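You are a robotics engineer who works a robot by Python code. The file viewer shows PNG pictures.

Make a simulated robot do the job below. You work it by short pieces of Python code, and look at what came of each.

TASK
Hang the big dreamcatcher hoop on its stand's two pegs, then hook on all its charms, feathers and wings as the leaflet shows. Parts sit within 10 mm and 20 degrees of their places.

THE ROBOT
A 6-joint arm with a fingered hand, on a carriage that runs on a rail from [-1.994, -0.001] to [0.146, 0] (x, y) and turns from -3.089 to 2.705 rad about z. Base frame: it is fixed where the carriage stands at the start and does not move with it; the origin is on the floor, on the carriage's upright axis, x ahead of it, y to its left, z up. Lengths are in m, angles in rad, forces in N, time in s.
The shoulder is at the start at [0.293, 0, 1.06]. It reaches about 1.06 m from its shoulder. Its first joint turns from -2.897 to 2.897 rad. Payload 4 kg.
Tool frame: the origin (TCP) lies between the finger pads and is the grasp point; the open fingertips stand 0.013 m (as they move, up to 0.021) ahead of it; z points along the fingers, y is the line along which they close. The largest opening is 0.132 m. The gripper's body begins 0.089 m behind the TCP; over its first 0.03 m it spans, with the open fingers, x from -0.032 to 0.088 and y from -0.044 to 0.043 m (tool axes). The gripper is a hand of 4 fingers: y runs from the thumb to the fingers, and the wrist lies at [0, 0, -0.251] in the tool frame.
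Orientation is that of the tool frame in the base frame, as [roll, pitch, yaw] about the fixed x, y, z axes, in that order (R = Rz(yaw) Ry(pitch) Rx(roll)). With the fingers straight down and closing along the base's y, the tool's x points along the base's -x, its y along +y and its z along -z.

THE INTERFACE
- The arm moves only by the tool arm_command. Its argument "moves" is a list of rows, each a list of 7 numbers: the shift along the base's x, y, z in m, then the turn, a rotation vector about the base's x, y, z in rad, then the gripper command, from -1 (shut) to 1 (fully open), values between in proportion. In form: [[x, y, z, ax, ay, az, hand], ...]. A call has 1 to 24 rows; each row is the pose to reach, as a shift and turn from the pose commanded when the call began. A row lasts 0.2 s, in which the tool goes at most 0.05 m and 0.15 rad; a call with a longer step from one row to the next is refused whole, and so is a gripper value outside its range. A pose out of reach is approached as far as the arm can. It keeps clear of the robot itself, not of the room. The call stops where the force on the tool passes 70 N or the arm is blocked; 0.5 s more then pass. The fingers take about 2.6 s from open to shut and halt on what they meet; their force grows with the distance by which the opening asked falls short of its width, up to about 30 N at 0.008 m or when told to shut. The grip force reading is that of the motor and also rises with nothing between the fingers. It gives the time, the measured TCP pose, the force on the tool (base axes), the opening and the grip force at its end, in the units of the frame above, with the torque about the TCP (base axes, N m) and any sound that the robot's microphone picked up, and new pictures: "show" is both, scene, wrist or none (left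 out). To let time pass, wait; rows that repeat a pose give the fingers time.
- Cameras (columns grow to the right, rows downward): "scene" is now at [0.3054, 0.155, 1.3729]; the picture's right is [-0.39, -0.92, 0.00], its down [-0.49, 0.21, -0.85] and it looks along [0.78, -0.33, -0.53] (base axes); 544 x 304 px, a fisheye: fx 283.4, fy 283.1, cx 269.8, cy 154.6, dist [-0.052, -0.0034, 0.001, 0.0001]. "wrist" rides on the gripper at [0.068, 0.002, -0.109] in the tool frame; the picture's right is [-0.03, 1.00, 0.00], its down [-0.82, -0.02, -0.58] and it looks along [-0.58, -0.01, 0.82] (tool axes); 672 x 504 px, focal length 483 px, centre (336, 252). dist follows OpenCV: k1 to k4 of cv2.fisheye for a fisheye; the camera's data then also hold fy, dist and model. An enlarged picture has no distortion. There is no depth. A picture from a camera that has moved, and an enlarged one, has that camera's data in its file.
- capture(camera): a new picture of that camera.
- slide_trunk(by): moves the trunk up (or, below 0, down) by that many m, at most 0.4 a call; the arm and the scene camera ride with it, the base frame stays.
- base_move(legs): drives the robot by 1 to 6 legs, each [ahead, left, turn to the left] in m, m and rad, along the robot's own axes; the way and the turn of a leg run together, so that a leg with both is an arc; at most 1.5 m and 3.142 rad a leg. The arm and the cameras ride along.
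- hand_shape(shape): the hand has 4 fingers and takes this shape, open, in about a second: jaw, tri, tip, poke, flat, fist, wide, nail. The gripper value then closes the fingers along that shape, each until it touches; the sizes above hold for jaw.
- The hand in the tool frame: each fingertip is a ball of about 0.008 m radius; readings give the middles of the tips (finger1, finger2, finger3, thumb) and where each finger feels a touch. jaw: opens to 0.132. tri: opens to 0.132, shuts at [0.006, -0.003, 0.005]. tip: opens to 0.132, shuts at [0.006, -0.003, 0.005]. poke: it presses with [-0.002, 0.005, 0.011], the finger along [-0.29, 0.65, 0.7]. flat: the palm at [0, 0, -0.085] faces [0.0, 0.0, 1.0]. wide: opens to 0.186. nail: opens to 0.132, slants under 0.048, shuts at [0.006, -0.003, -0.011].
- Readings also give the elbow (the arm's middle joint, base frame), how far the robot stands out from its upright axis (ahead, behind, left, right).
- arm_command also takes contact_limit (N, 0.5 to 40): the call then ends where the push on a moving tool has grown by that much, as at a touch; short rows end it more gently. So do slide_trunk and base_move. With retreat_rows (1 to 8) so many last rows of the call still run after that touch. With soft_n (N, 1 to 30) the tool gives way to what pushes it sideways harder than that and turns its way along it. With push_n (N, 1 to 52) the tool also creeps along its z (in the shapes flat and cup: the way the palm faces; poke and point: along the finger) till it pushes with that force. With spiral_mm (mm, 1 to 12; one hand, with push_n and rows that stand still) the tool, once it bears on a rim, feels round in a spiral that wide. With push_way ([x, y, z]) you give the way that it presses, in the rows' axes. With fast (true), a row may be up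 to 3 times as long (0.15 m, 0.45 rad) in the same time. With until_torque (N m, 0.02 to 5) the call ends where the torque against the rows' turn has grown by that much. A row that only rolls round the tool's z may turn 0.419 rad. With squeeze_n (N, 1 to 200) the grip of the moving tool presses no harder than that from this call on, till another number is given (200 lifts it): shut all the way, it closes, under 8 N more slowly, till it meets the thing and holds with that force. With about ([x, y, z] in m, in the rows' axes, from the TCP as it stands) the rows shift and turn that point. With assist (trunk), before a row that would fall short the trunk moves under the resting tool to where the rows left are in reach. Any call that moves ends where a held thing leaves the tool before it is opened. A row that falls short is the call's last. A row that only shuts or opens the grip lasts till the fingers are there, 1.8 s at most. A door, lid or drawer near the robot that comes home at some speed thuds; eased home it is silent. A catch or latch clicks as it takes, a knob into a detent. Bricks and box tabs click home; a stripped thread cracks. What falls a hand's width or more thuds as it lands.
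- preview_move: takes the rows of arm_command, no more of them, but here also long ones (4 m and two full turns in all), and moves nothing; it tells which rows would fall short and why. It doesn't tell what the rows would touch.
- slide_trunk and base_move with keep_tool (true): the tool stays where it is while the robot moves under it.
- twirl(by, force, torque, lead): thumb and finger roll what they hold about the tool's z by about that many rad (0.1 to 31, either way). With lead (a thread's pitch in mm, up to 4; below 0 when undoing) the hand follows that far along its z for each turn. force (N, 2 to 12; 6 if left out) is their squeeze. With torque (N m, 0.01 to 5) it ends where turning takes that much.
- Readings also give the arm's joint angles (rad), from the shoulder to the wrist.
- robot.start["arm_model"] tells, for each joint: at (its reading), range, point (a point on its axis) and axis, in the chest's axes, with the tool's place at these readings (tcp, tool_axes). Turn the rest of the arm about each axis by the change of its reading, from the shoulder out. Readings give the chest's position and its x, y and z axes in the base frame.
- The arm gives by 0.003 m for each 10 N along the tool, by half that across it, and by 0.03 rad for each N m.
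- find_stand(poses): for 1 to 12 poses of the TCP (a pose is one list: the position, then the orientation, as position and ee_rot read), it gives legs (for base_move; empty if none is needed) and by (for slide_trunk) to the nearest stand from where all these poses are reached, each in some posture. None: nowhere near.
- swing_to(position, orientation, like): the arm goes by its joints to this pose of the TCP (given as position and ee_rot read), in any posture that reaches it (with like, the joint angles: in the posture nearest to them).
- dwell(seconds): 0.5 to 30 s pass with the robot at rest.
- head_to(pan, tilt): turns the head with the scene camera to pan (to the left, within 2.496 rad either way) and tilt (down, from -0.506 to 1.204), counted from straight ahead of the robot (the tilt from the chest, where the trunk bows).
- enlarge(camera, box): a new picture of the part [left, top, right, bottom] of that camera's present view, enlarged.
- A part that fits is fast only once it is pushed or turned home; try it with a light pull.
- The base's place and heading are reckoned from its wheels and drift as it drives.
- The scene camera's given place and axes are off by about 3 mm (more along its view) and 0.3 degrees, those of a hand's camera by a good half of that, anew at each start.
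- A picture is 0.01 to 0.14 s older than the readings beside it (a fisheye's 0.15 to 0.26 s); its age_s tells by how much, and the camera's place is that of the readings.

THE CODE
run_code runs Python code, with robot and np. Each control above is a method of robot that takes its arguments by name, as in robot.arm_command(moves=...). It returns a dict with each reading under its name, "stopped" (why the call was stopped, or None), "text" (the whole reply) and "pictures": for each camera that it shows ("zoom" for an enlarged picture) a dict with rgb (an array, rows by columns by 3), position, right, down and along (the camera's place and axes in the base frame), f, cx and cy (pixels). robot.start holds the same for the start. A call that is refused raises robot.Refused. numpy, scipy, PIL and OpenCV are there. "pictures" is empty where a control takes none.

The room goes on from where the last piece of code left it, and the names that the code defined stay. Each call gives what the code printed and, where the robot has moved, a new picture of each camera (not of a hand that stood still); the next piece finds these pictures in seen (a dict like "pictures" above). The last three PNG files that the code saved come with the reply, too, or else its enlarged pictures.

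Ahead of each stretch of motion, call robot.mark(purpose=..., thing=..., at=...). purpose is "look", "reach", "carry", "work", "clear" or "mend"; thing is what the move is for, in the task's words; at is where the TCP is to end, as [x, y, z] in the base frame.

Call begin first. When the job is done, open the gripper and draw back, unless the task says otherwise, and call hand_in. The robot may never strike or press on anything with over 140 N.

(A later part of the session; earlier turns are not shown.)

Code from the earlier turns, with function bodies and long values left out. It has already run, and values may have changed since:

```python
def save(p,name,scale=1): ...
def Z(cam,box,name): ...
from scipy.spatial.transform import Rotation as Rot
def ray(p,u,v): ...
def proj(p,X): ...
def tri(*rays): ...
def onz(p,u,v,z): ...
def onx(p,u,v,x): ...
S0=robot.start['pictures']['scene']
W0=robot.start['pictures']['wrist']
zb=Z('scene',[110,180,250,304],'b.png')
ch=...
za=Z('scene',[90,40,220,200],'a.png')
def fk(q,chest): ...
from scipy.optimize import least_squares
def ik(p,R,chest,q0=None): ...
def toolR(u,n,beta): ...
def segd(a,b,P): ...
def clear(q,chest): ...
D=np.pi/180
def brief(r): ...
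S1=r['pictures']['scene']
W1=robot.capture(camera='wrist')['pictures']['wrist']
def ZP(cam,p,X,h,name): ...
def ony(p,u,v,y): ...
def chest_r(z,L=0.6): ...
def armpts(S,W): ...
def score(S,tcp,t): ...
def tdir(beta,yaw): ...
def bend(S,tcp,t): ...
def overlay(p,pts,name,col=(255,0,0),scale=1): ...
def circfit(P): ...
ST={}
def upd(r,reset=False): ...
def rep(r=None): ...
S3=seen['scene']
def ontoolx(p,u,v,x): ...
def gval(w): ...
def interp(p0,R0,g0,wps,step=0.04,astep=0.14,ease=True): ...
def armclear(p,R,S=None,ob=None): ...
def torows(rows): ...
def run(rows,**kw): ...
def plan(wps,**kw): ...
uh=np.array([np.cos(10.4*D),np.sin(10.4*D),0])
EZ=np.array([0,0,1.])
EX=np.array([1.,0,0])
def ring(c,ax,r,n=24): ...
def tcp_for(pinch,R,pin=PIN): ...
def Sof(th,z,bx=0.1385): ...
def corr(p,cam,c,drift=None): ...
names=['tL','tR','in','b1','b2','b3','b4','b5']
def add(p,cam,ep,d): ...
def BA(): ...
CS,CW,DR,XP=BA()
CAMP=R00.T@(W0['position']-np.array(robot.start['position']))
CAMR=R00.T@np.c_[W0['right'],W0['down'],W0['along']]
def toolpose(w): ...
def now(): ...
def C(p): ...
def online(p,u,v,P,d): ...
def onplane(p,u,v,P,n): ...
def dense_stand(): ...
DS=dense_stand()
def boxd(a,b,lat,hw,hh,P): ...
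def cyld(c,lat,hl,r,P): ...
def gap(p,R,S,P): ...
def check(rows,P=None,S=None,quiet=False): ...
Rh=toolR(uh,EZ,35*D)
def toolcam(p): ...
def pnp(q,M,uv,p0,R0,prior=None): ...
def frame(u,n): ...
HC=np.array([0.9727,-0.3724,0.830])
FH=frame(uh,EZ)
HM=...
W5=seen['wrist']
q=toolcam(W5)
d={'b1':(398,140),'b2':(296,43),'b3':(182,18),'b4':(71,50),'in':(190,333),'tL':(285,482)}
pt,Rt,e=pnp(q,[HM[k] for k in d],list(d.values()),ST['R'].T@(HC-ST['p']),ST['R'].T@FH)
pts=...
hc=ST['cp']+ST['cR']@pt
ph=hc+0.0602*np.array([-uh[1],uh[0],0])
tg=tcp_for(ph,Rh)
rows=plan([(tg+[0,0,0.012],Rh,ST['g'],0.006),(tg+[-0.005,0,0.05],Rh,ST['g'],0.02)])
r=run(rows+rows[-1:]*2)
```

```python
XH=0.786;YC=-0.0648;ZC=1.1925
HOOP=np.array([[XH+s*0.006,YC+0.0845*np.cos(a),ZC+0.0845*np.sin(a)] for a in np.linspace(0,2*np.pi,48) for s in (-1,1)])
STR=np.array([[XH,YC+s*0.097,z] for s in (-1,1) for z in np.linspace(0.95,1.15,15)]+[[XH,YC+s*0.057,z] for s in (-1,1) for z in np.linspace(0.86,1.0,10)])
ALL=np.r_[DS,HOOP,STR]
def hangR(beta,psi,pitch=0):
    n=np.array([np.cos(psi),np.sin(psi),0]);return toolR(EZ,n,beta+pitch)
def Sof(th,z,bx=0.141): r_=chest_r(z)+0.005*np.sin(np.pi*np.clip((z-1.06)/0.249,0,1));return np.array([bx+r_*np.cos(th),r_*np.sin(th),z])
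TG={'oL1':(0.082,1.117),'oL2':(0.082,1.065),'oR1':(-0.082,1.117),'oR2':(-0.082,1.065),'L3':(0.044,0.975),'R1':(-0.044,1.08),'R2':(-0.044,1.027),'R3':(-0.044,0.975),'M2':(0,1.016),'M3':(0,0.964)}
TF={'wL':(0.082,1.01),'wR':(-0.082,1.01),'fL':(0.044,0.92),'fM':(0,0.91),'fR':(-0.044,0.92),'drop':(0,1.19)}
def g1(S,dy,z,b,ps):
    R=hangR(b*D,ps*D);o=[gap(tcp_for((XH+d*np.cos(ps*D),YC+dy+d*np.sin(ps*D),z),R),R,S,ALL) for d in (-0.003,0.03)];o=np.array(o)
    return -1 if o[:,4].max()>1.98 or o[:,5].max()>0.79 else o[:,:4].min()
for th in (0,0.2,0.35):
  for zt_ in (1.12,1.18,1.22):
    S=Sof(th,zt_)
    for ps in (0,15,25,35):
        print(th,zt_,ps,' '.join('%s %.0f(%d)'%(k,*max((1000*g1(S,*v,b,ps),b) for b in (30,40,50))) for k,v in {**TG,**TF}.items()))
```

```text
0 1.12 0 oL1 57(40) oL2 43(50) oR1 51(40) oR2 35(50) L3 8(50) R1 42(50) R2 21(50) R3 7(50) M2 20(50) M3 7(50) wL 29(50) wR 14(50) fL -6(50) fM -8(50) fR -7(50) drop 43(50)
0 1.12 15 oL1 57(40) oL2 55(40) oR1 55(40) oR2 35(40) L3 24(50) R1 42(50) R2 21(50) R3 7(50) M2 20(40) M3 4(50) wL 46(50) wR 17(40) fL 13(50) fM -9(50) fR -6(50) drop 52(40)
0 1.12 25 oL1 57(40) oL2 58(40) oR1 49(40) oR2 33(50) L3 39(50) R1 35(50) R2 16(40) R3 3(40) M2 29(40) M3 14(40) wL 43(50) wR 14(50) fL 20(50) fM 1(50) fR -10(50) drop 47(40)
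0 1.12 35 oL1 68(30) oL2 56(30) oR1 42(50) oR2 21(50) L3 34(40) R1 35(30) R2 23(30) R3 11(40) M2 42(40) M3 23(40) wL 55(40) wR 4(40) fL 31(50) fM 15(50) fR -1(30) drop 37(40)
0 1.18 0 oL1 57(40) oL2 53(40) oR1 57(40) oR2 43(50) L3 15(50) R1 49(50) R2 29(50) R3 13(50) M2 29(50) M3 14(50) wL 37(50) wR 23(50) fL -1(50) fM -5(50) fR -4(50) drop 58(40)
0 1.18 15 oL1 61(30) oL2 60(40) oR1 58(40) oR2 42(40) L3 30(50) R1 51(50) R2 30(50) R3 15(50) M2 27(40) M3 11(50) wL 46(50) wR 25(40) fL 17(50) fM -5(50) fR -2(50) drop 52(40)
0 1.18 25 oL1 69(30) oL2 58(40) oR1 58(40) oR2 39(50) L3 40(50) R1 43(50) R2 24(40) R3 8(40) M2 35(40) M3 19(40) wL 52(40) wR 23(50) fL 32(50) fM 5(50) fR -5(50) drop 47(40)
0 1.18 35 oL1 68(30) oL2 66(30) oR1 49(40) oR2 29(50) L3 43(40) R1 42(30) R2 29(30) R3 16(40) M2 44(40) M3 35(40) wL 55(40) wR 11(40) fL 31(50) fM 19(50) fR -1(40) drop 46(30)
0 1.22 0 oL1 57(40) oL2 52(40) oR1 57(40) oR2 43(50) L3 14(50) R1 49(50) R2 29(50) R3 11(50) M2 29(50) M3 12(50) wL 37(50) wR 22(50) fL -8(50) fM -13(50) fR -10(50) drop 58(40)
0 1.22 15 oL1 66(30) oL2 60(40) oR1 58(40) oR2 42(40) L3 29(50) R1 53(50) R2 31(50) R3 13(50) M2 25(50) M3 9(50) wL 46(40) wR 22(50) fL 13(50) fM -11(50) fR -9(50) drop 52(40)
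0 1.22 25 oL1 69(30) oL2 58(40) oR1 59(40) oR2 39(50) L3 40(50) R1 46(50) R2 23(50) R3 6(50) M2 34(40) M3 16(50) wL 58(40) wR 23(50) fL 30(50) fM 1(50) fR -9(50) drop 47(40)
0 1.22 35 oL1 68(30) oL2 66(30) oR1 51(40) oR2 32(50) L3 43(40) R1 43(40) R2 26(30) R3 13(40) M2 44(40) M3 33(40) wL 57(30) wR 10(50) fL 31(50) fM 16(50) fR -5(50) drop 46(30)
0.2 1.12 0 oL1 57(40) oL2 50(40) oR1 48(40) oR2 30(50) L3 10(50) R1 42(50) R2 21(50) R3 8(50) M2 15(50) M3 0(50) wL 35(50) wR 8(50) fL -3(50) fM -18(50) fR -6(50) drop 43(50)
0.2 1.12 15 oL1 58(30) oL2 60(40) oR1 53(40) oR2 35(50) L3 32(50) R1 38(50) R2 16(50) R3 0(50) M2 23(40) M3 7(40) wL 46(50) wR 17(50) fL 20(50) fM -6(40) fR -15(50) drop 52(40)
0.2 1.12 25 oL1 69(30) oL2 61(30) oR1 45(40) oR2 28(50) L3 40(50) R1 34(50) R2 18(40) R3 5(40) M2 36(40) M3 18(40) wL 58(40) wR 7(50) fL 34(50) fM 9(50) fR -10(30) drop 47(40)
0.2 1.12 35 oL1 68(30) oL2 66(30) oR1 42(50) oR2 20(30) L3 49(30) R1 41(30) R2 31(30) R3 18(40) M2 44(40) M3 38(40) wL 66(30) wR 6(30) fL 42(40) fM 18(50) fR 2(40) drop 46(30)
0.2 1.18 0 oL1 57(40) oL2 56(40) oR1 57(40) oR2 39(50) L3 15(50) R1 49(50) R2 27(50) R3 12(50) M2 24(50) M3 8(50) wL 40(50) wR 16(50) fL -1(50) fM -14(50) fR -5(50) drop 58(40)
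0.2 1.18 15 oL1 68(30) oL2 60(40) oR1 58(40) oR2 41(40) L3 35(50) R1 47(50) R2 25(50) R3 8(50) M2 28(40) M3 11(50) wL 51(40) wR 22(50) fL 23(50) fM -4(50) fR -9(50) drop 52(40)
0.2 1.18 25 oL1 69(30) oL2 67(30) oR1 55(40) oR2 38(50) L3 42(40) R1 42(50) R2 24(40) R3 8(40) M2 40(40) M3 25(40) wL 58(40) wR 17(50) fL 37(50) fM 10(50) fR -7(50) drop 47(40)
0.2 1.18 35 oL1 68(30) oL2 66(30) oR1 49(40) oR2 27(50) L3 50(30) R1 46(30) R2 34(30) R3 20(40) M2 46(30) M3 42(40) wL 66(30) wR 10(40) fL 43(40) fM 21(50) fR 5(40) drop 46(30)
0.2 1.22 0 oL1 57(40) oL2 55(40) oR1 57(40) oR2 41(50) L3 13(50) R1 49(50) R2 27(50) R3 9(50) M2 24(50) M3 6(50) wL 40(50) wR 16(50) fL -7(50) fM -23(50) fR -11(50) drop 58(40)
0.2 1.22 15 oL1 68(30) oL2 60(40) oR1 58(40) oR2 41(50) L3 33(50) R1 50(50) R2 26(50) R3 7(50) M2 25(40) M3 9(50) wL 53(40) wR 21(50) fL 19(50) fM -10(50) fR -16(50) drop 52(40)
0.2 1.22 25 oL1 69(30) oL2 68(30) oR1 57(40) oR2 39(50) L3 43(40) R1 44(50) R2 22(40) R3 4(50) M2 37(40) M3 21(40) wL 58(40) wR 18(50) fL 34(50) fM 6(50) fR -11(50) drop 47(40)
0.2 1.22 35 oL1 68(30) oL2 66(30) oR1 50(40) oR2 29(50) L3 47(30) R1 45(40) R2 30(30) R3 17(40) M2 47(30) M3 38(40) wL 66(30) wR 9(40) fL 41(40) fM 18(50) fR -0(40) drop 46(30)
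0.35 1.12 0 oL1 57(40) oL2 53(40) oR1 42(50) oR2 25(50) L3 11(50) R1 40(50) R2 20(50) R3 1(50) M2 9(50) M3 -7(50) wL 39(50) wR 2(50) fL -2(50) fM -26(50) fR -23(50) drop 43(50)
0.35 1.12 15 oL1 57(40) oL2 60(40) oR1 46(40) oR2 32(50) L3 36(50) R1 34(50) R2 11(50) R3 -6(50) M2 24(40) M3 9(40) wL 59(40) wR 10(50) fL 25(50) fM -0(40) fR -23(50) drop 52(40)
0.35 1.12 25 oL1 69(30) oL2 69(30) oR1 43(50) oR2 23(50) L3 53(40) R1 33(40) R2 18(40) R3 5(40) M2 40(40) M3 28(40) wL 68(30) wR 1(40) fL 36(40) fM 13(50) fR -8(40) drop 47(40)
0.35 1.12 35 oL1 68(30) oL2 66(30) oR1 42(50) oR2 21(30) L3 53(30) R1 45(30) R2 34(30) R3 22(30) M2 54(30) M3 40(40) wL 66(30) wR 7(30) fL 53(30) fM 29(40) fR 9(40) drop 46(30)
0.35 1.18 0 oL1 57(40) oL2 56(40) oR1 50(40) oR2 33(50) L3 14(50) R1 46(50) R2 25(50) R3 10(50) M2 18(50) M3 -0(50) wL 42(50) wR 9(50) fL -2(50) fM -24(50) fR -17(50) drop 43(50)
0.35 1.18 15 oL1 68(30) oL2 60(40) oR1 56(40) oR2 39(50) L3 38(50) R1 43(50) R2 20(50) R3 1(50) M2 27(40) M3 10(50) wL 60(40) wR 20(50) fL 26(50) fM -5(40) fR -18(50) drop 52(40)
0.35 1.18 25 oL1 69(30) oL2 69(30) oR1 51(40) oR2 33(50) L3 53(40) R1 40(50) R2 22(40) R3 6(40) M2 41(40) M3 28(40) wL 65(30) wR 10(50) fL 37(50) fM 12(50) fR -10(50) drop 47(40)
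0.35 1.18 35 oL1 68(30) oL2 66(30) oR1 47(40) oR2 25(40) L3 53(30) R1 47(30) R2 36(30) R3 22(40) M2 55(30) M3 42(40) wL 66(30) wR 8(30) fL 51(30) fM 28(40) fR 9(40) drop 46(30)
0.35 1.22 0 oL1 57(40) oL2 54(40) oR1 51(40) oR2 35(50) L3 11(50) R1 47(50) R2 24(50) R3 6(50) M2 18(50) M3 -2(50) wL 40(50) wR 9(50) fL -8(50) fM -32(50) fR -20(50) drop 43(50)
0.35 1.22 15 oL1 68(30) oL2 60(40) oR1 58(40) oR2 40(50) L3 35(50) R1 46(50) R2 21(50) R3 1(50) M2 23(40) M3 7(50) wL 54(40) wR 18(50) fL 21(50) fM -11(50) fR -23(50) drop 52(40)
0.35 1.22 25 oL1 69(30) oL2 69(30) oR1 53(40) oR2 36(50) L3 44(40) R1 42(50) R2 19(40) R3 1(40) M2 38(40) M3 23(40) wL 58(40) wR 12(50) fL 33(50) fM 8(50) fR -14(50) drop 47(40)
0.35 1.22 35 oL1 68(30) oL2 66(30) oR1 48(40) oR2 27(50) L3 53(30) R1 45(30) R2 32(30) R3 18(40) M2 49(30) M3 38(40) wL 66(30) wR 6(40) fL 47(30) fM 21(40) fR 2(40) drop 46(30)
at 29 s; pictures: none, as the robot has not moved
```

```python
S0c,S1c,S3c,W0c,W1c=[C(p) for p in (S0,S1,S3,W0,W1)]
print('leaf TR',tri(ray(C(za),429,90),ray(S1c,176,7),ray(S3c,149,66)),'TL',tri(ray(C(za),75,116),ray(S1c,100,34),ray(S3c,48,103)))
print('leaf BR',tri(ray(C(zb),442,31),ray(W0c,488,333),ray(S3c,186,202)))
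for k,w in {'s3':(531,68),'c2':(574,67),'c1':(617,66),'h3':(659,65),'c3':(521,121),'s2':(561,119),'d2':(600,118),'h4':(512,169),'d3':(549,167),'s1':(587,165),'h1':(609,211)}.items():
    print(k,*tri(ray(C(zb),*ch[k]),ray(W1c,*w)))
```

```text
leaf TR (array([1.1879, 0.0384, 1.2227]), [0.0008291613858924859, 0.002504013986297814, 0.0023269636035775964]) TL (array([1.1898, 0.361 , 1.2226]), [0.0024306514124258637, 0.0034300941604648253, 0.0032311621881215722])
leaf BR (array([1.0641, 0.0383, 0.7987]), [0.0027804745411143827, 0.0004985434361830874, 0.0031912008591610036])
s3 [0.7323 0.1085 0.8225] [0.0003198250953813919, 0.0003198250953810894]
c2 [0.7322 0.1727 0.8244] [9.840610103018273e-05, 9.840610102994444e-05]
c1 [0.7321 0.2366 0.8253] [0.0001140374847458063, 0.00011403748474566075]
h3 [0.7323 0.2993 0.826 ] [0.0005499950562494819, 0.0005499950562496287]
c3 [0.8135 0.1082 0.8274] [0.0002489413553521509, 0.00024894135535224223]
s2 [0.812  0.1718 0.8272] [0.0005159198861028914, 0.0005159198861027679]
d2 [0.813  0.2353 0.8257] [0.0012526997644929977, 0.0012526997644929684]
h4 [0.8971 0.1089 0.8287] [0.0002975386069357767, 0.00029753860693547803]
d3 [0.8963 0.1723 0.8256] [0.00011450921838795895, 0.0001145092183880401]
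s1 [0.8939 0.2358 0.8275] [0.0009935882874107407, 0.0009935882874104892]
h1 [0.9876 0.3018 0.8223] [0.0007366646613844859, 0.0007366646613843731]
at 29 s; pictures: none, as the robot has not moved
```

```python
LEAF=np.array([[1.063+0.125*s,y,0.80+0.423*s] for s in np.linspace(0,1,25) for y in np.linspace(0.037,0.364,18)])
WALLS=np.array([[1.255,y,z] for y in np.linspace(-0.7,0.39,40) for z in np.linspace(0.8,1.6,30)]+[[x,0.39,z] for x in np.linspace(0.4,1.25,35) for z in np.linspace(0.8,1.6,30)])
ENV=np.r_[ALL,LEAF,WALLS]
CP={'s3':(0.733,0.108),'c2':(0.733,0.172),'c1':(0.733,0.236),'h3':(0.733,0.30),'c3':(0.815,0.108),'s2':(0.815,0.172),'d2':(0.815,0.236),'d1':(0.815,0.30),'h4':(0.899,0.108),'d3':(0.899,0.172),'s1':(0.899,0.236),'h2':(0.899,0.30),'h1':(0.984,0.30)}
for th in (0,0.2,0.35):
    S=Sof(th,1.18)
    for b in (22,30,40):
        R=toolR(EX,EZ,b*D);s=''
        for k,v in CP.items():
            o=np.array([gap(tcp_for((*v,0.822+h),R),R,S,ENV) for h in (0,0.05)]);s+=' %s %.0f'%(k,1000*o[:,:4].min())
        print(th,b,s)
for th in (0,0.2,0.35):
  for zt_ in (1.18,1.21):
    print(th,zt_,[(b,[gap(tcp_for(P,hangR(b*D,0)),hangR(b*D,0),Sof(th,zt_),DS)[4].round(3) for P in ((0.825,-0.125,1.21),(0.786,-0.125,1.1925))]) for b in (35,38,42,46)])
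```

```text
0 22  s3 26 c2 88 c1 104 h3 40 c3 45 s2 77 d2 104 d1 40 h4 25 d3 56 s1 87 h2 40 h1 25
0 30  s3 26 c2 88 c1 104 h3 40 c3 33 s2 67 d2 99 d1 40 h4 16 d3 48 s1 71 h2 40 h1 -10
0 40  s3 29 c2 75 c1 104 h3 40 c3 20 s2 55 d2 88 d1 40 h4 6 d3 28 s1 28 h2 28 h1 -1000
0.2 22  s3 26 c2 90 c1 104 h3 40 c3 49 s2 95 d2 104 d1 40 h4 42 d3 76 s1 104 h2 40 h1 25
0.2 30  s3 26 c2 90 c1 104 h3 40 c3 51 s2 86 d2 104 d1 40 h4 35 d3 69 s1 71 h2 40 h1 -10
0.2 40  s3 29 c2 91 c1 104 h3 40 c3 38 s2 75 d2 104 d1 40 h4 20 d3 28 s1 28 h2 28 h1 -1000
0.35 22  s3 26 c2 90 c1 104 h3 40 c3 49 s2 104 d2 104 d1 40 h4 53 d3 88 s1 104 h2 40 h1 25
0.35 30  s3 26 c2 90 c1 104 h3 40 c3 59 s2 96 d2 104 d1 40 h4 49 d3 71 s1 71 h2 40 h1 -10
0.35 40  s3 29 c2 91 c1 104 h3 40 c3 50 s2 88 d2 104 d1 40 h4 28 d3 28 s1 28 h2 28 h1 -1000
0 1.18 [(35, [np.float64(2.101), np.float64(1.983)]), (38, [np.float64(2.056), np.float64(1.94)]), (42, [np.float64(1.994), np.float64(1.881)]), (46, [np.float64(1.931), np.float64(1.821)])]
0 1.21 [(35, [np.float64(2.099), np.float64(1.974)]), (38, [np.float64(2.051), np.float64(1.928)]), (42, [np.float64(1.985), np.float64(1.865)]), (46, [np.float64(1.917), np.float64(1.801)])]
0.2 1.18 [(35, [np.float64(2.123), np.float64(2.001)]), (38, [np.float64(2.078), np.float64(1.958)]), (42, [np.float64(2.015), np.float64(1.899)]), (46, [np.float64(1.951), np.float64(1.838)])]
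0.2 1.21 [(35, [np.float64(2.124), np.float64(1.993)]), (38, [np.float64(2.075), np.float64(1.947)]), (42, [np.float64(2.008), np.float64(1.884)]), (46, [np.float64(1.939), np.float64(1.819)])]
0.35 1.18 [(35, [np.float64(2.16), np.float64(2.031)]), (38, [np.float64(2.114), np.float64(1.987)]), (42, [np.float64(2.05), np.float64(1.927)]), (46, [np.float64(1.984), np.float64(1.865)])]
0.35 1.21 [(35, [np.float64(2.163), np.float64(2.023)]), (38, [np.float64(2.112), np.float64(1.976)]), (42, [np.float64(2.043), np.float64(1.912)]), (46, [np.float64(1.973), np.float64(1.846)])]
at 29 s; pictures: none, as the robot has not moved
```

```python
W6=seen['wrist'];q=toolcam(W6)
def Rz(a): return Rot.from_rotvec([0,0,a]).as_matrix()
def rollpath(p0,R0,p1,R1,roll,g0,g1,via=None,n=None,astep=0.147,step=0.045,delay=0.0):
    """pinch-free TCP path from (p0,R0) to (p1,R1), rolling about the tool's z by `roll` on the way; via = Bezier control points"""
    Rb=R1@Rz(-roll);rv=Rot.from_matrix(Rb@R0.T).as_rotvec();ctl=[np.array(p0,float)]+[np.array(v,float) for v in (via or [])]+[np.array(p1,float)]
    def bez(s):
        c=ctl
        while len(c)>1: c=[a+(b-a)*s for a,b in zip(c[:-1],c[1:])]
        return c[0]
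    ss=np.linspace(0,1,400);P=np.array([bez(s) for s in ss]);sr=np.clip((ss-delay)/(1-delay),0,1)
    Rs=[Rot.from_rotvec(rv*s).as_matrix()@R0@Rz(roll*s) for s in sr]
    dp=np.linalg.norm(np.diff(P,axis=0),axis=1)/step;da=np.array([Rot.from_matrix(a@b.T).magnitude() for a,b in zip(Rs[1:],Rs[:-1])])/astep
    cum=np.r_[0,np.cumsum(np.maximum(dp,da))];n=n or int(np.ceil(cum[-1]));out=[]
    for i in range(1,n+1):
        s=np.interp(cum[-1]*i/n,cum,ss);s2=np.clip((s-delay)/(1-delay),0,1)
        out.append((bez(s),Rot.from_rotvec(rv*s2).as_matrix()@R0@Rz(roll*s2),g0+(g1-g0)*s))
    return out
# hoop in the tool frame, as gripped
HT_R=Rh.T@FH;HT_p=Rh.T@(hc-tg);print(HT_p,HT_R)
overlay(q,[HT_p+HT_R@np.array([r_*np.cos(a),r_*np.sin(a),h]) for r_,h in ((0.0845,0.006),(0.036,0.003)) for a in np.linspace(0,6.28,60)]+[HT_p+HT_R@np.array(v) for v in HM.values()],'a.png',scale=2)
HP=np.array([HT_p+HT_R@np.array([0.1*np.cos(a),0.1*np.sin(a),0]) for a in np.linspace(0,6.28,40)])
from scipy.spatial import cKDTree
for pin,b in (((0.84,-0.27,1.22),55),((0.83,-0.25,1.24),55),((0.85,-0.2,1.24),55),((0.85,-0.125,1.215),52)):
    R=hangR(b*D,0);p=tcp_for(pin,R);o=np.array([gap(p,R,Sof(th,1.18),DS) for th in np.linspace(-0.55,0.25,9)])
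    rows=rollpath(ST['cp'],ST['cR'],p,R,np.pi,ST['g'],ST['g'],via=[ST['cp']+[-0.03,-0.06,0.2],p+[0.02,-0.08,0]]);c=check(rows)
    hp=np.concatenate([p_+HP@R_.T for p_,R_,g in rows])
    print(pin,b,o[:,:4].min(0),o[:,4:].max(0),'hoop gap',cKDTree(DS).query(hp)[0].min(),'zmin',hp[:,2].min())
```

```text
[-0.0174 -0.0602  0.0042] [[ 0.     -0.8192  0.5736]
 [-1.      0.      0.    ]
 [-0.     -0.5736 -0.8192]]
23 rows; gaps upper/elbow/fore/hand [0.0434 0.0334 0.044  0.1709] bend 1.63..1.92 reach 0.766
(0.84, -0.27, 1.22) 55 [0.0753 0.0915 0.0948 0.1709] [1.9534 0.7541] hoop gap 0.04066013333646793 zmin 0.9024759554258331
23 rows; gaps upper/elbow/fore/hand [0.0433 0.0333 0.044  0.1536] bend 1.63..1.94 reach 0.765
(0.83, -0.25, 1.24) 55 [0.0983 0.1157 0.1173 0.1536] [1.9544 0.7439] hoop gap 0.01763651354209937 zmin 0.9025860893947655
23 rows; gaps upper/elbow/fore/hand [0.0432 0.0332 0.0438 0.1355] bend 1.63..1.97 reach 0.766
(0.85, -0.2, 1.24) 55 [0.1023 0.1187 0.1175 0.1355] [1.9681 0.742 ] hoop gap 0.007362925374958506 zmin 0.9025860893947655
23 rows; gaps upper/elbow/fore/hand [0.0429 0.0329 0.0436 0.1059] bend 1.63..1.96 reach 0.766
(0.85, -0.125, 1.215) 52 [0.1131 0.1304 0.1245 0.1059] [1.9536 0.7193] hoop gap 0.0066573926600545 zmin 0.9024319914149412
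at 29 s; pictures: a.png
```

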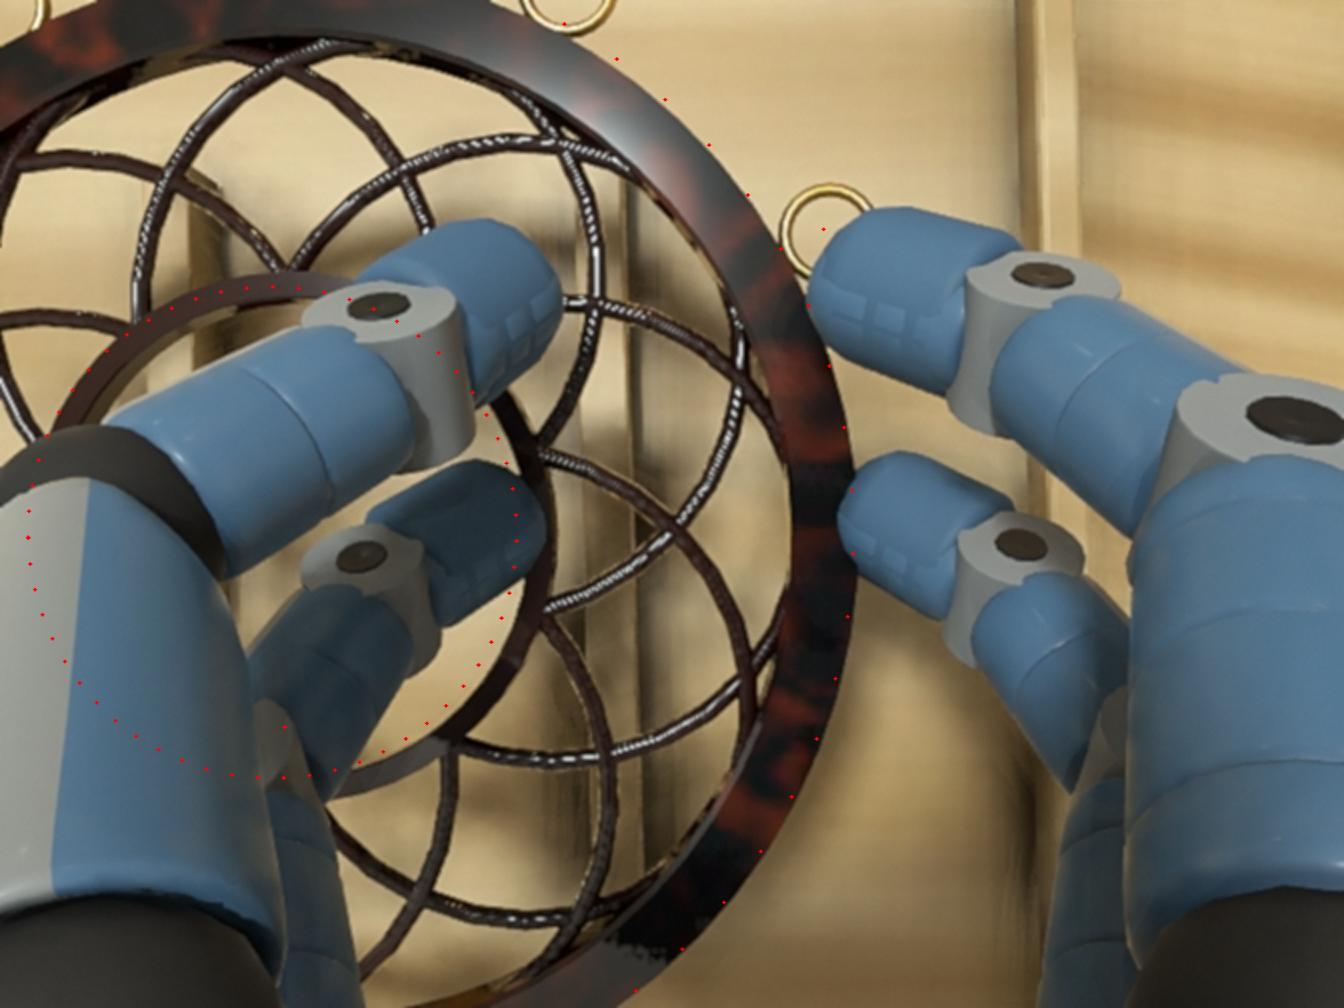

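```python
def campos(th,z,bx=0.141):
    S=Sof(th,z,bx);return S+Rz(th)@np.array([0.0,0.16,0.295])
def vis(cam,X,p,R,S):
    P=np.array([cam+(np.array(X)-cam)*s for s in np.linspace(0.05,0.95,60)]);return gap(p,R,S,P)[:3].min()
for th in (0,0.12,0.25):
    R=hangR(45*D,0);p=tcp_for((0.82,-0.125,1.205),R)
    print(th,[vis(campos(th,1.18),X,p,R,Sof(th,1.18)).round(3) for X in ((0.796,-0.03,1.289),(0.796,-0.1,1.289))])
R=hangR(55*D,0);p=tcp_for((0.845,-0.27,1.22),R)
rows=rollpath(ST['cp'],ST['cR'],p,R,np.pi,ST['g'],ST['g'],via=[ST['cp']+[-0.03,-0.06,0.2],p+[0.02,-0.08,0]]);c=check(rows)
pv=robot.preview_move(moves=torows(rows));print(pv['text'])
assert 'every row is in reach' in pv['text']
r=run(rows);rep();print(r['fingertips'],r.get('touch'))
```

```text
0 [np.float64(0.047), np.float64(0.009)]
0.12 [np.float64(0.037), np.float64(0.0)]
0.25 [np.float64(0.024), np.float64(0.0)]
23 rows; gaps upper/elbow/fore/hand [0.0434 0.0334 0.044  0.1741] bend 1.63..1.93 reach 0.766
would fall short: row 22, 23 (row 22: joint 6 at its end (1 is at the shoulder); short by 0.002 m and 2.094 rad; another posture of the arm reaches the last pose; with assist the robot looks for a place from which the rows are in reach)
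fingertips at the last pose, as now bent (base frame): [[0.875, -0.293, 1.199], [0.845, -0.299, 1.219], [0.845, -0.241, 1.219], [0.875, -0.247, 1.199]]
Traceback (most recent call last):
  File "code32", line 11, in <module>
    assert 'every row is in reach' in pv['text']
           ^^^^^^^^^^^^^^^^^^^^^^^^^^^^^^^^^^^^^
AssertionError
at 29 s; pictures: scene, wrist
```

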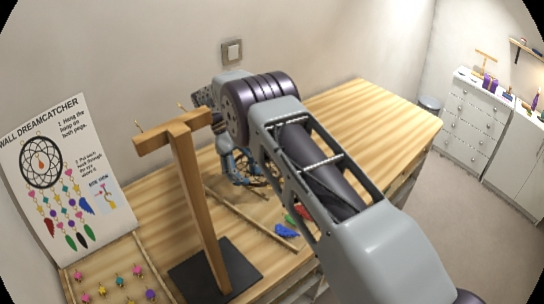

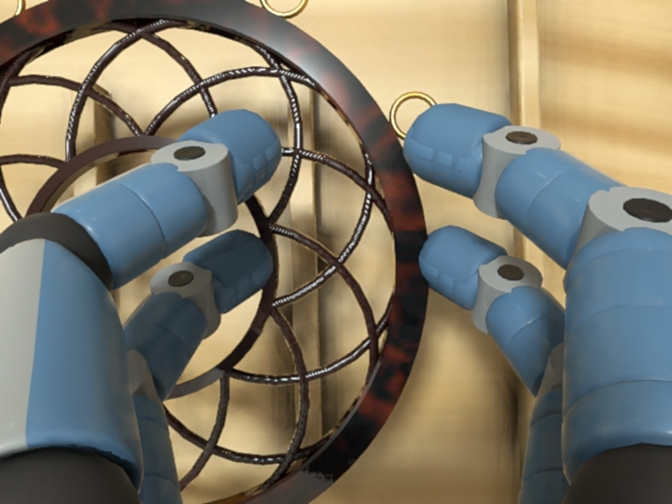

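```python
def torows(rows):
    out=[];prev=np.zeros(3)
    for p,R,g in rows:
        v=Rot.from_matrix(R@ST['cR'].T).as_rotvec();a=np.linalg.norm(v)
        if a>1e-6:
            alt=v*(1-2*np.pi/a)
            if np.linalg.norm(alt-prev)<np.linalg.norm(v-prev): v=alt
        prev=v;out.append([*map(float,p-ST['cp']),*map(float,v),float(np.clip(g,-1,1))])
    return out
for th in (-0.3,-0.15):
    R_=hangR(45*D,0);p_=tcp_for((0.82,-0.125,1.205),R_);R2=hangR(36*D,0)
    print(th,[vis(campos(th,1.18),X,p_,R_,Sof(th,1.18)).round(3) for X in ((0.796,-0.03,1.289),(0.796,-0.1,1.289))],gap(p_,R_,Sof(th,1.18),DS),gap(tcp_for((0.786,-0.125,1.1925),R2),R2,Sof(th,1.18),DS))
tr=np.array(torows(rows));print(np.linalg.norm(np.diff(tr[:,3:6],axis=0),axis=1).max())
rows=rollpath(ST['cp'],ST['cR'],p,R,np.pi,ST['g'],ST['g'],via=[ST['cp']+[-0.03,-0.06,0.2],p+[0.02,-0.08,0]],n=24)
pv=robot.preview_move(moves=torows(rows));print(pv['text'])
assert 'every row is in reach' in pv['text']
r=run(rows);rep();print(r['fingertips'],r.get('touch'))
```

```text
-0.3 [np.float64(0.066), np.float64(0.028)] [0.1178 0.1449 0.1211 0.0856 1.9377 0.6815] [0.1122 0.1388 0.0951 0.0679 1.9816 0.6604]
-0.15 [np.float64(0.058), np.float64(0.021)] [0.1166 0.147  0.1224 0.0856 1.9258 0.6777] [0.1109 0.1407 0.0962 0.0679 1.9694 0.6566]
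0.1435234461475387
every row is in reach
fingertips at the last pose, as now bent (base frame): [[0.875, -0.293, 1.199], [0.845, -0.299, 1.219], [0.845, -0.241, 1.219], [0.875, -0.247, 1.199]]
t 34.5 stop None p [0.864, -0.2674, 1.2109] F [-0.3, -0.5, -1.8] w 0.0325 gf 0.1 
  q [-0.337, 0.723, 0.0, 1.098, -0.133, 1.916, 1.353] chest [0.3382, -0.1211, 1.1813] elbow [0.6417, -0.1874, 1.4747] base [0.1419, -0.0006, -0.554]
[[0.0176, 0.0225, 0.0044], [-0.0183, 0.0283, 0.0061], [-0.0181, -0.0286, 0.0057], [0.018, -0.0234, 0.0049]] [None, [-0.0183, 0.0241, 0.0056], [-0.0182, -0.0243, 0.0059], None]
at 35 s; pictures: scene, wrist
```

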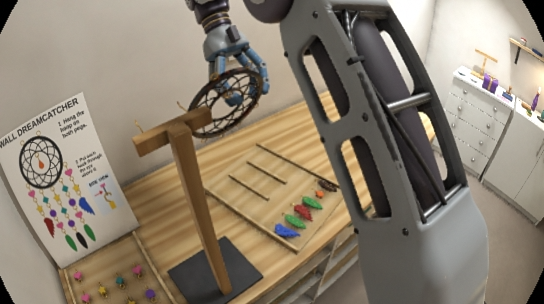

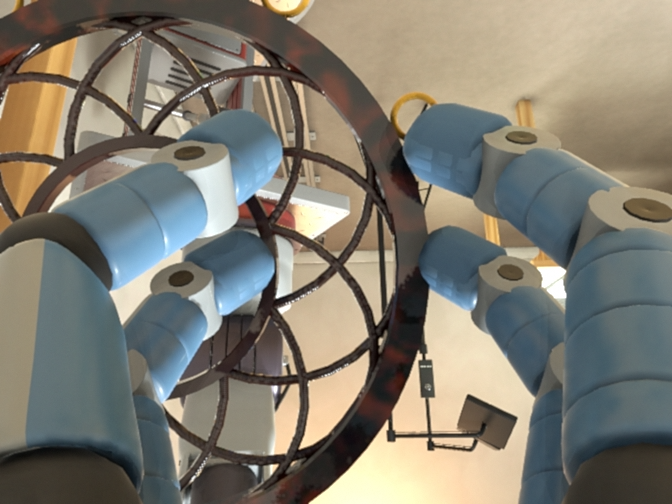

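```python
r=upd(robot.base_move(legs=[[0,0,0.35]],keep_tool=True),True);rep()
r=upd(robot.head_to(pan=-0.3,tilt=0.55))
HM['tL']=[-0.0347,0.087,0];HM['tR']=[0.0347,0.087,0]
MT=HT_p+HT_R@np.array([0,0.087,0])
yawS=np.arctan2(XP['pR'][0]-XP['pL'][0],XP['pL'][1]-XP['pR'][1]);print('stand yaw',yawS/D)
TIP=(XP['pL']+XP['pR'])/2;NOT=(XP['nL']+XP['nR'])/2
R=hangR(48*D,yawS);M=TIP+np.array([0.02,0,0.004])
p=M-R@MT
rows=plan([(p+[0.018,-0.04,0.0],hangR(51*D,yawS),ST['g'],0.03),(p,R,ST['g'],0.015)]);c=check(rows)
hp=np.concatenate([p_+HP@R_.T for p_,R_,g in rows]);print('hoop gap',cKDTree(DS).query(hp)[0].min())
pv=robot.preview_move(moves=torows(rows));print(pv['text'])
assert 'every row is in reach' in pv['text']
r=run(rows+rows[-1:]);rep();print(ST['cp'])
S5=robot.capture(camera='scene')['pictures']['scene']
z8=ZP('scene',S5,(0.80,-0.065,1.27),45,'a.png')
```

```text
t 38.1 stop None p [0.862, -0.2695, 1.2123] F [0.1, -0.6, -1.3] w 0.0325 gf 0.1 
  q [0.131, 0.698, 0.0, 1.143, -0.201, 1.876, 1.232] chest [0.367, -0.0464, 1.18] elbow [0.6522, -0.1497, 1.4784] base [0.1452, 0.0024, -0.207]
stand yaw 0.44327080646352923
7 rows; gaps upper/elbow/fore/hand [0.104  0.1327 0.1284 0.0961] bend 1.89..1.92 reach 0.713
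hoop gap 0.021329406732376183
every row is in reach
fingertips at the last pose, as now bent (base frame): [[0.862, -0.148, 1.183], [0.835, -0.154, 1.206], [0.834, -0.097, 1.206], [0.862, -0.102, 1.183]]
t 40.9 stop None p [0.8507, -0.1266, 1.1985] F [-0.4, -0.6, -0.2] w 0.0325 gf 0.0 
  q [-0.087, 0.663, 0.0, 1.295, -0.093, 1.913, 1.447] chest [0.367, -0.0464, 1.18] elbow [0.6574, -0.082, 1.4919] base [0.1452, 0.0024, -0.207]
[ 0.8519 -0.1248  1.1991]
at 41 s; pictures: scene, wrist, a.png
```

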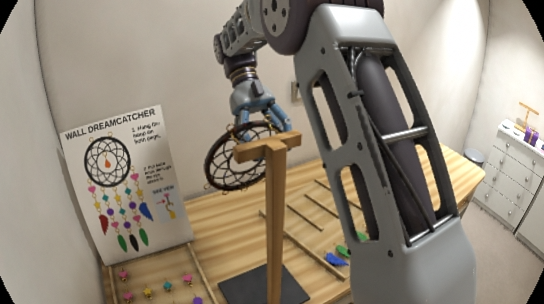

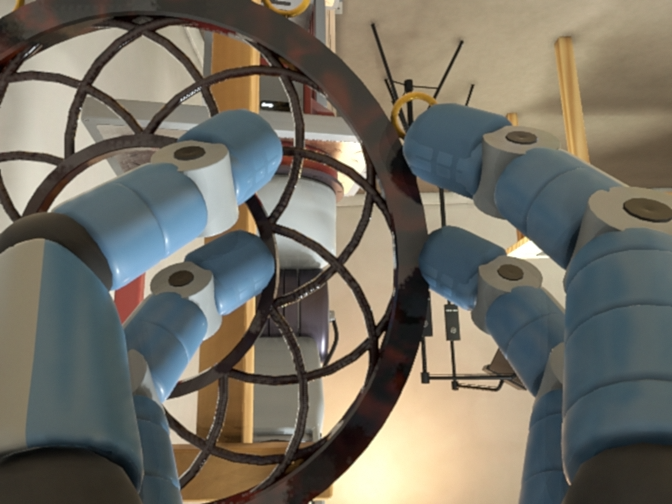

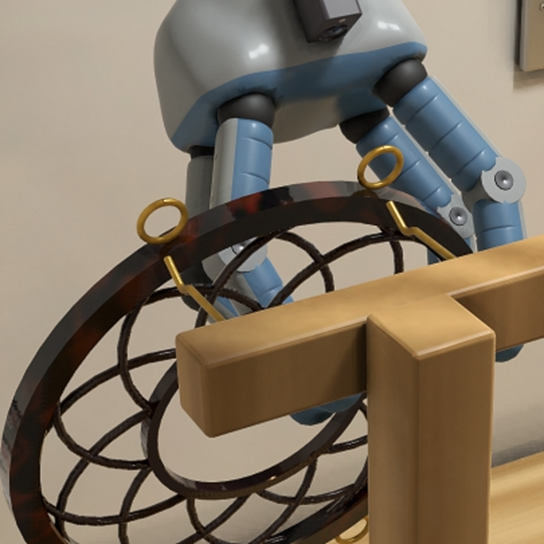

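```python
q=C(z8);w=now()
eyes=[ST['p']+ST['R']@(HT_p+HT_R@np.array(HM[k])) for k in ('tR','tL')]
print('tool',ST['p'],'eyes',eyes)
print('pred eyes',[proj(q,e) for e in eyes],'seen',[(162,221),(380,167)])
print('pred tips',[proj(q,XP[k]) for k in ('pL','pR','nL','nR','c1','c2')],'seen',[(168,258),(390,204),(181,289),(405,230),(415,357),(494,334)])
print('eyes on x',[onx(q,*v,e[0]) for v,e in zip([(162,221),(380,167)],eyes)])
print('tips on z',[onz(q,*v,XP[k][2]) for v,k in zip([(168,258),(390,204),(181,289),(405,230)],('pL','pR','nL','nR'))],[XP[k] for k in ('pL','pR','nL','nR')])
overlay(q,eyes+[XP[k] for k in ('pL','pR','nL','nR','c1','c2')],'a.png',scale=2)
wq=C(w);pts=[np.array([0.7255,y,z]) for y in (-0.0555,-0.0775) for z in np.linspace(1.1,1.27,12)]+[np.array([0.748,y,1.2745]) for y in np.linspace(-0.12,-0.01,12)]
overlay(wq,pts,'b.png',scale=2)
```

```text
tool [ 0.8511 -0.1255  1.1978] eyes [array([ 0.8153, -0.0309,  1.2912]), array([ 0.8158, -0.1003,  1.2912])]
pred eyes [array([142.6577, 220.3463]), array([360.8358, 169.559 ])] seen [(162, 221), (380, 167)]
pred tips [array([166.7852, 258.232 ]), array([390.4993, 202.7343]), array([181.4622, 288.9625]), array([405.986, 231.15 ]), array([420.0021, 355.1283]), array([495.1071, 333.4974])] seen [(168, 258), (390, 204), (181, 289), (405, 230), (415, 357), (494, 334)]
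eyes on x [array([ 0.8153, -0.0366,  1.2896]), array([ 0.8158, -0.1068,  1.2906])]
tips on z [array([ 0.7958, -0.0303,  1.2883]), array([ 0.7957, -0.0992,  1.2885]), array([ 0.7863, -0.0298,  1.2834]), array([ 0.7874, -0.0995,  1.2837])] [array([ 0.7959, -0.03  ,  1.2883]), array([ 0.7964, -0.0997,  1.2885]), array([ 0.7863, -0.0299,  1.2834]), array([ 0.7867, -0.0994,  1.2837])]
at 41 s; pictures: a.png, b.png
```

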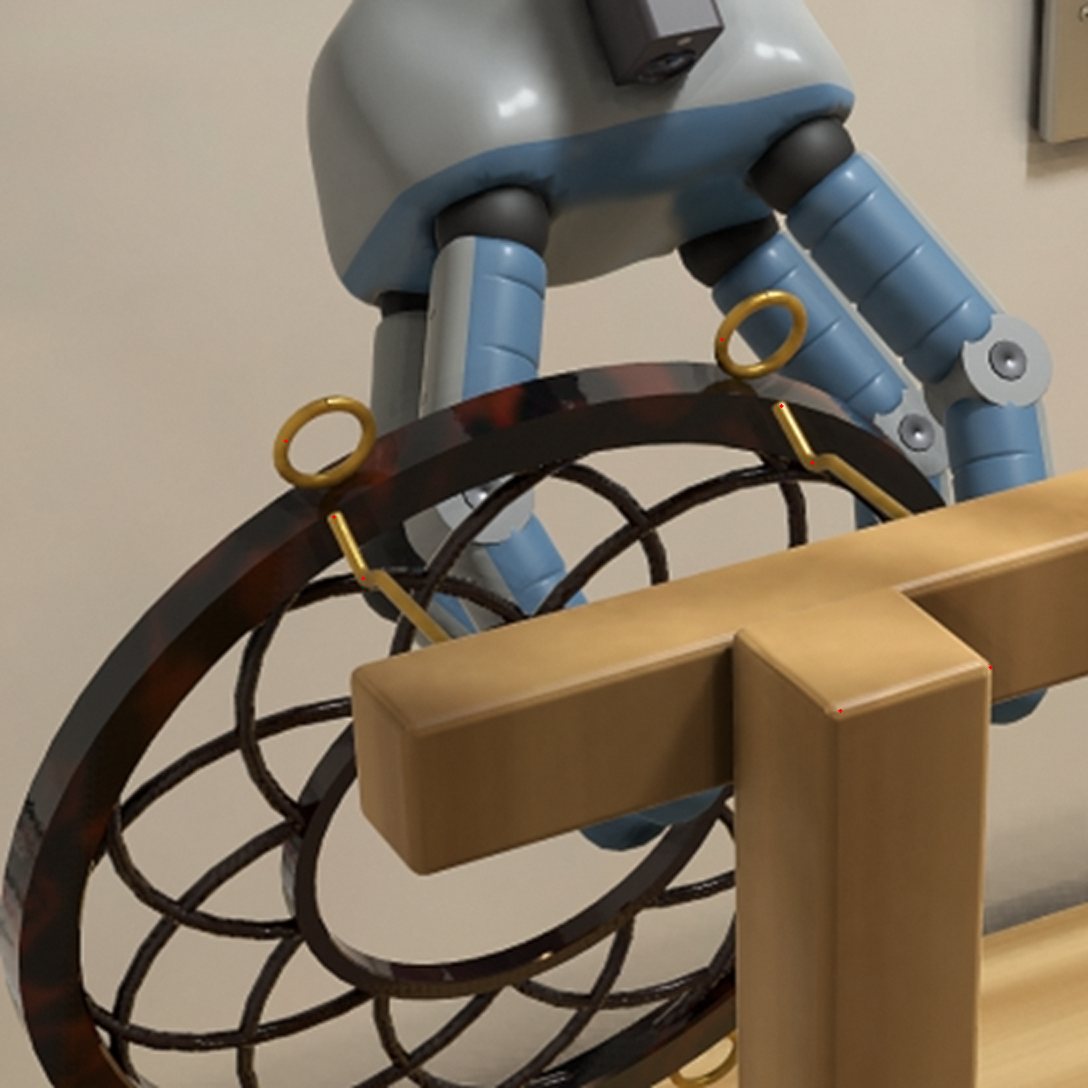

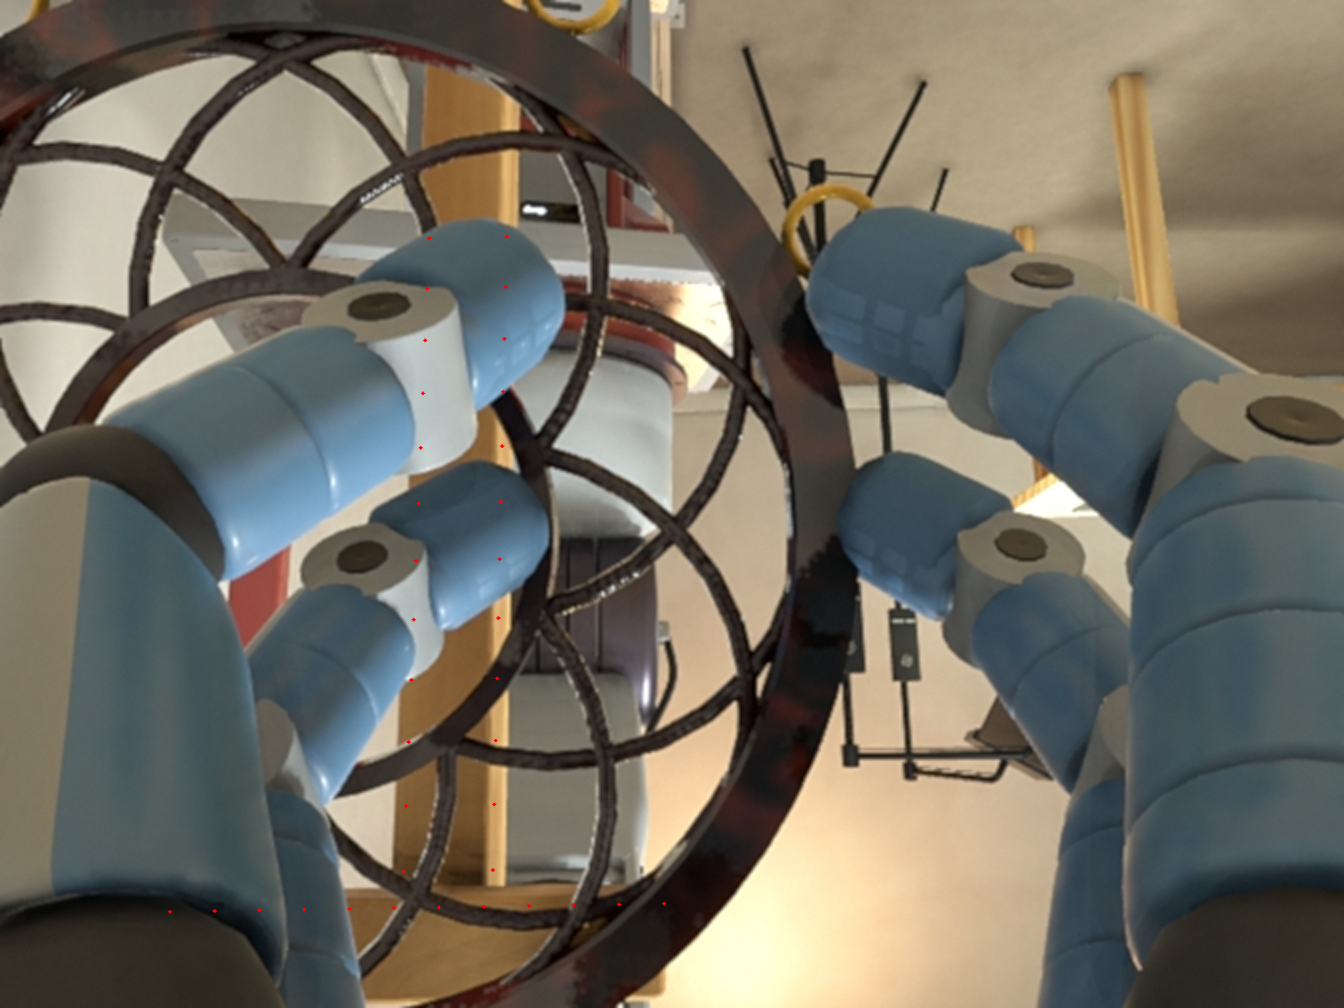

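```python
z9=ZP('scene',S5,(0.83,-0.07,1.21),52,'a.png');q=C(z9)
def hoop_pts(p,R,Hp=None,HR=None):
    Hp=HT_p if Hp is None else Hp;HR=HT_R if HR is None else HR
    L=[np.array([r_*np.cos(a),r_*np.sin(a),h]) for r_,h in ((0.0845,0.006),(0.0845,-0.006),(0.036,-0.003)) for a in np.linspace(0,6.28,50)]+[np.array(v) for v in HM.values()]
    return [p+R@(Hp+HR@v) for v in L]
pts=hoop_pts(ST['p'],ST['R'])
for t in ST['r']['fingertips']:
    t=ST['p']+ST['R']@np.array(t);v=t-q['position'];pts+=ring(t,v,0.009,20)
overlay(q,pts,'a.png',scale=2)
overlay(toolcam(w),hoop_pts(np.zeros(3),np.eye(3)),'b.png',scale=2)
```

```text
at 41 s; pictures: a.png, b.png
```

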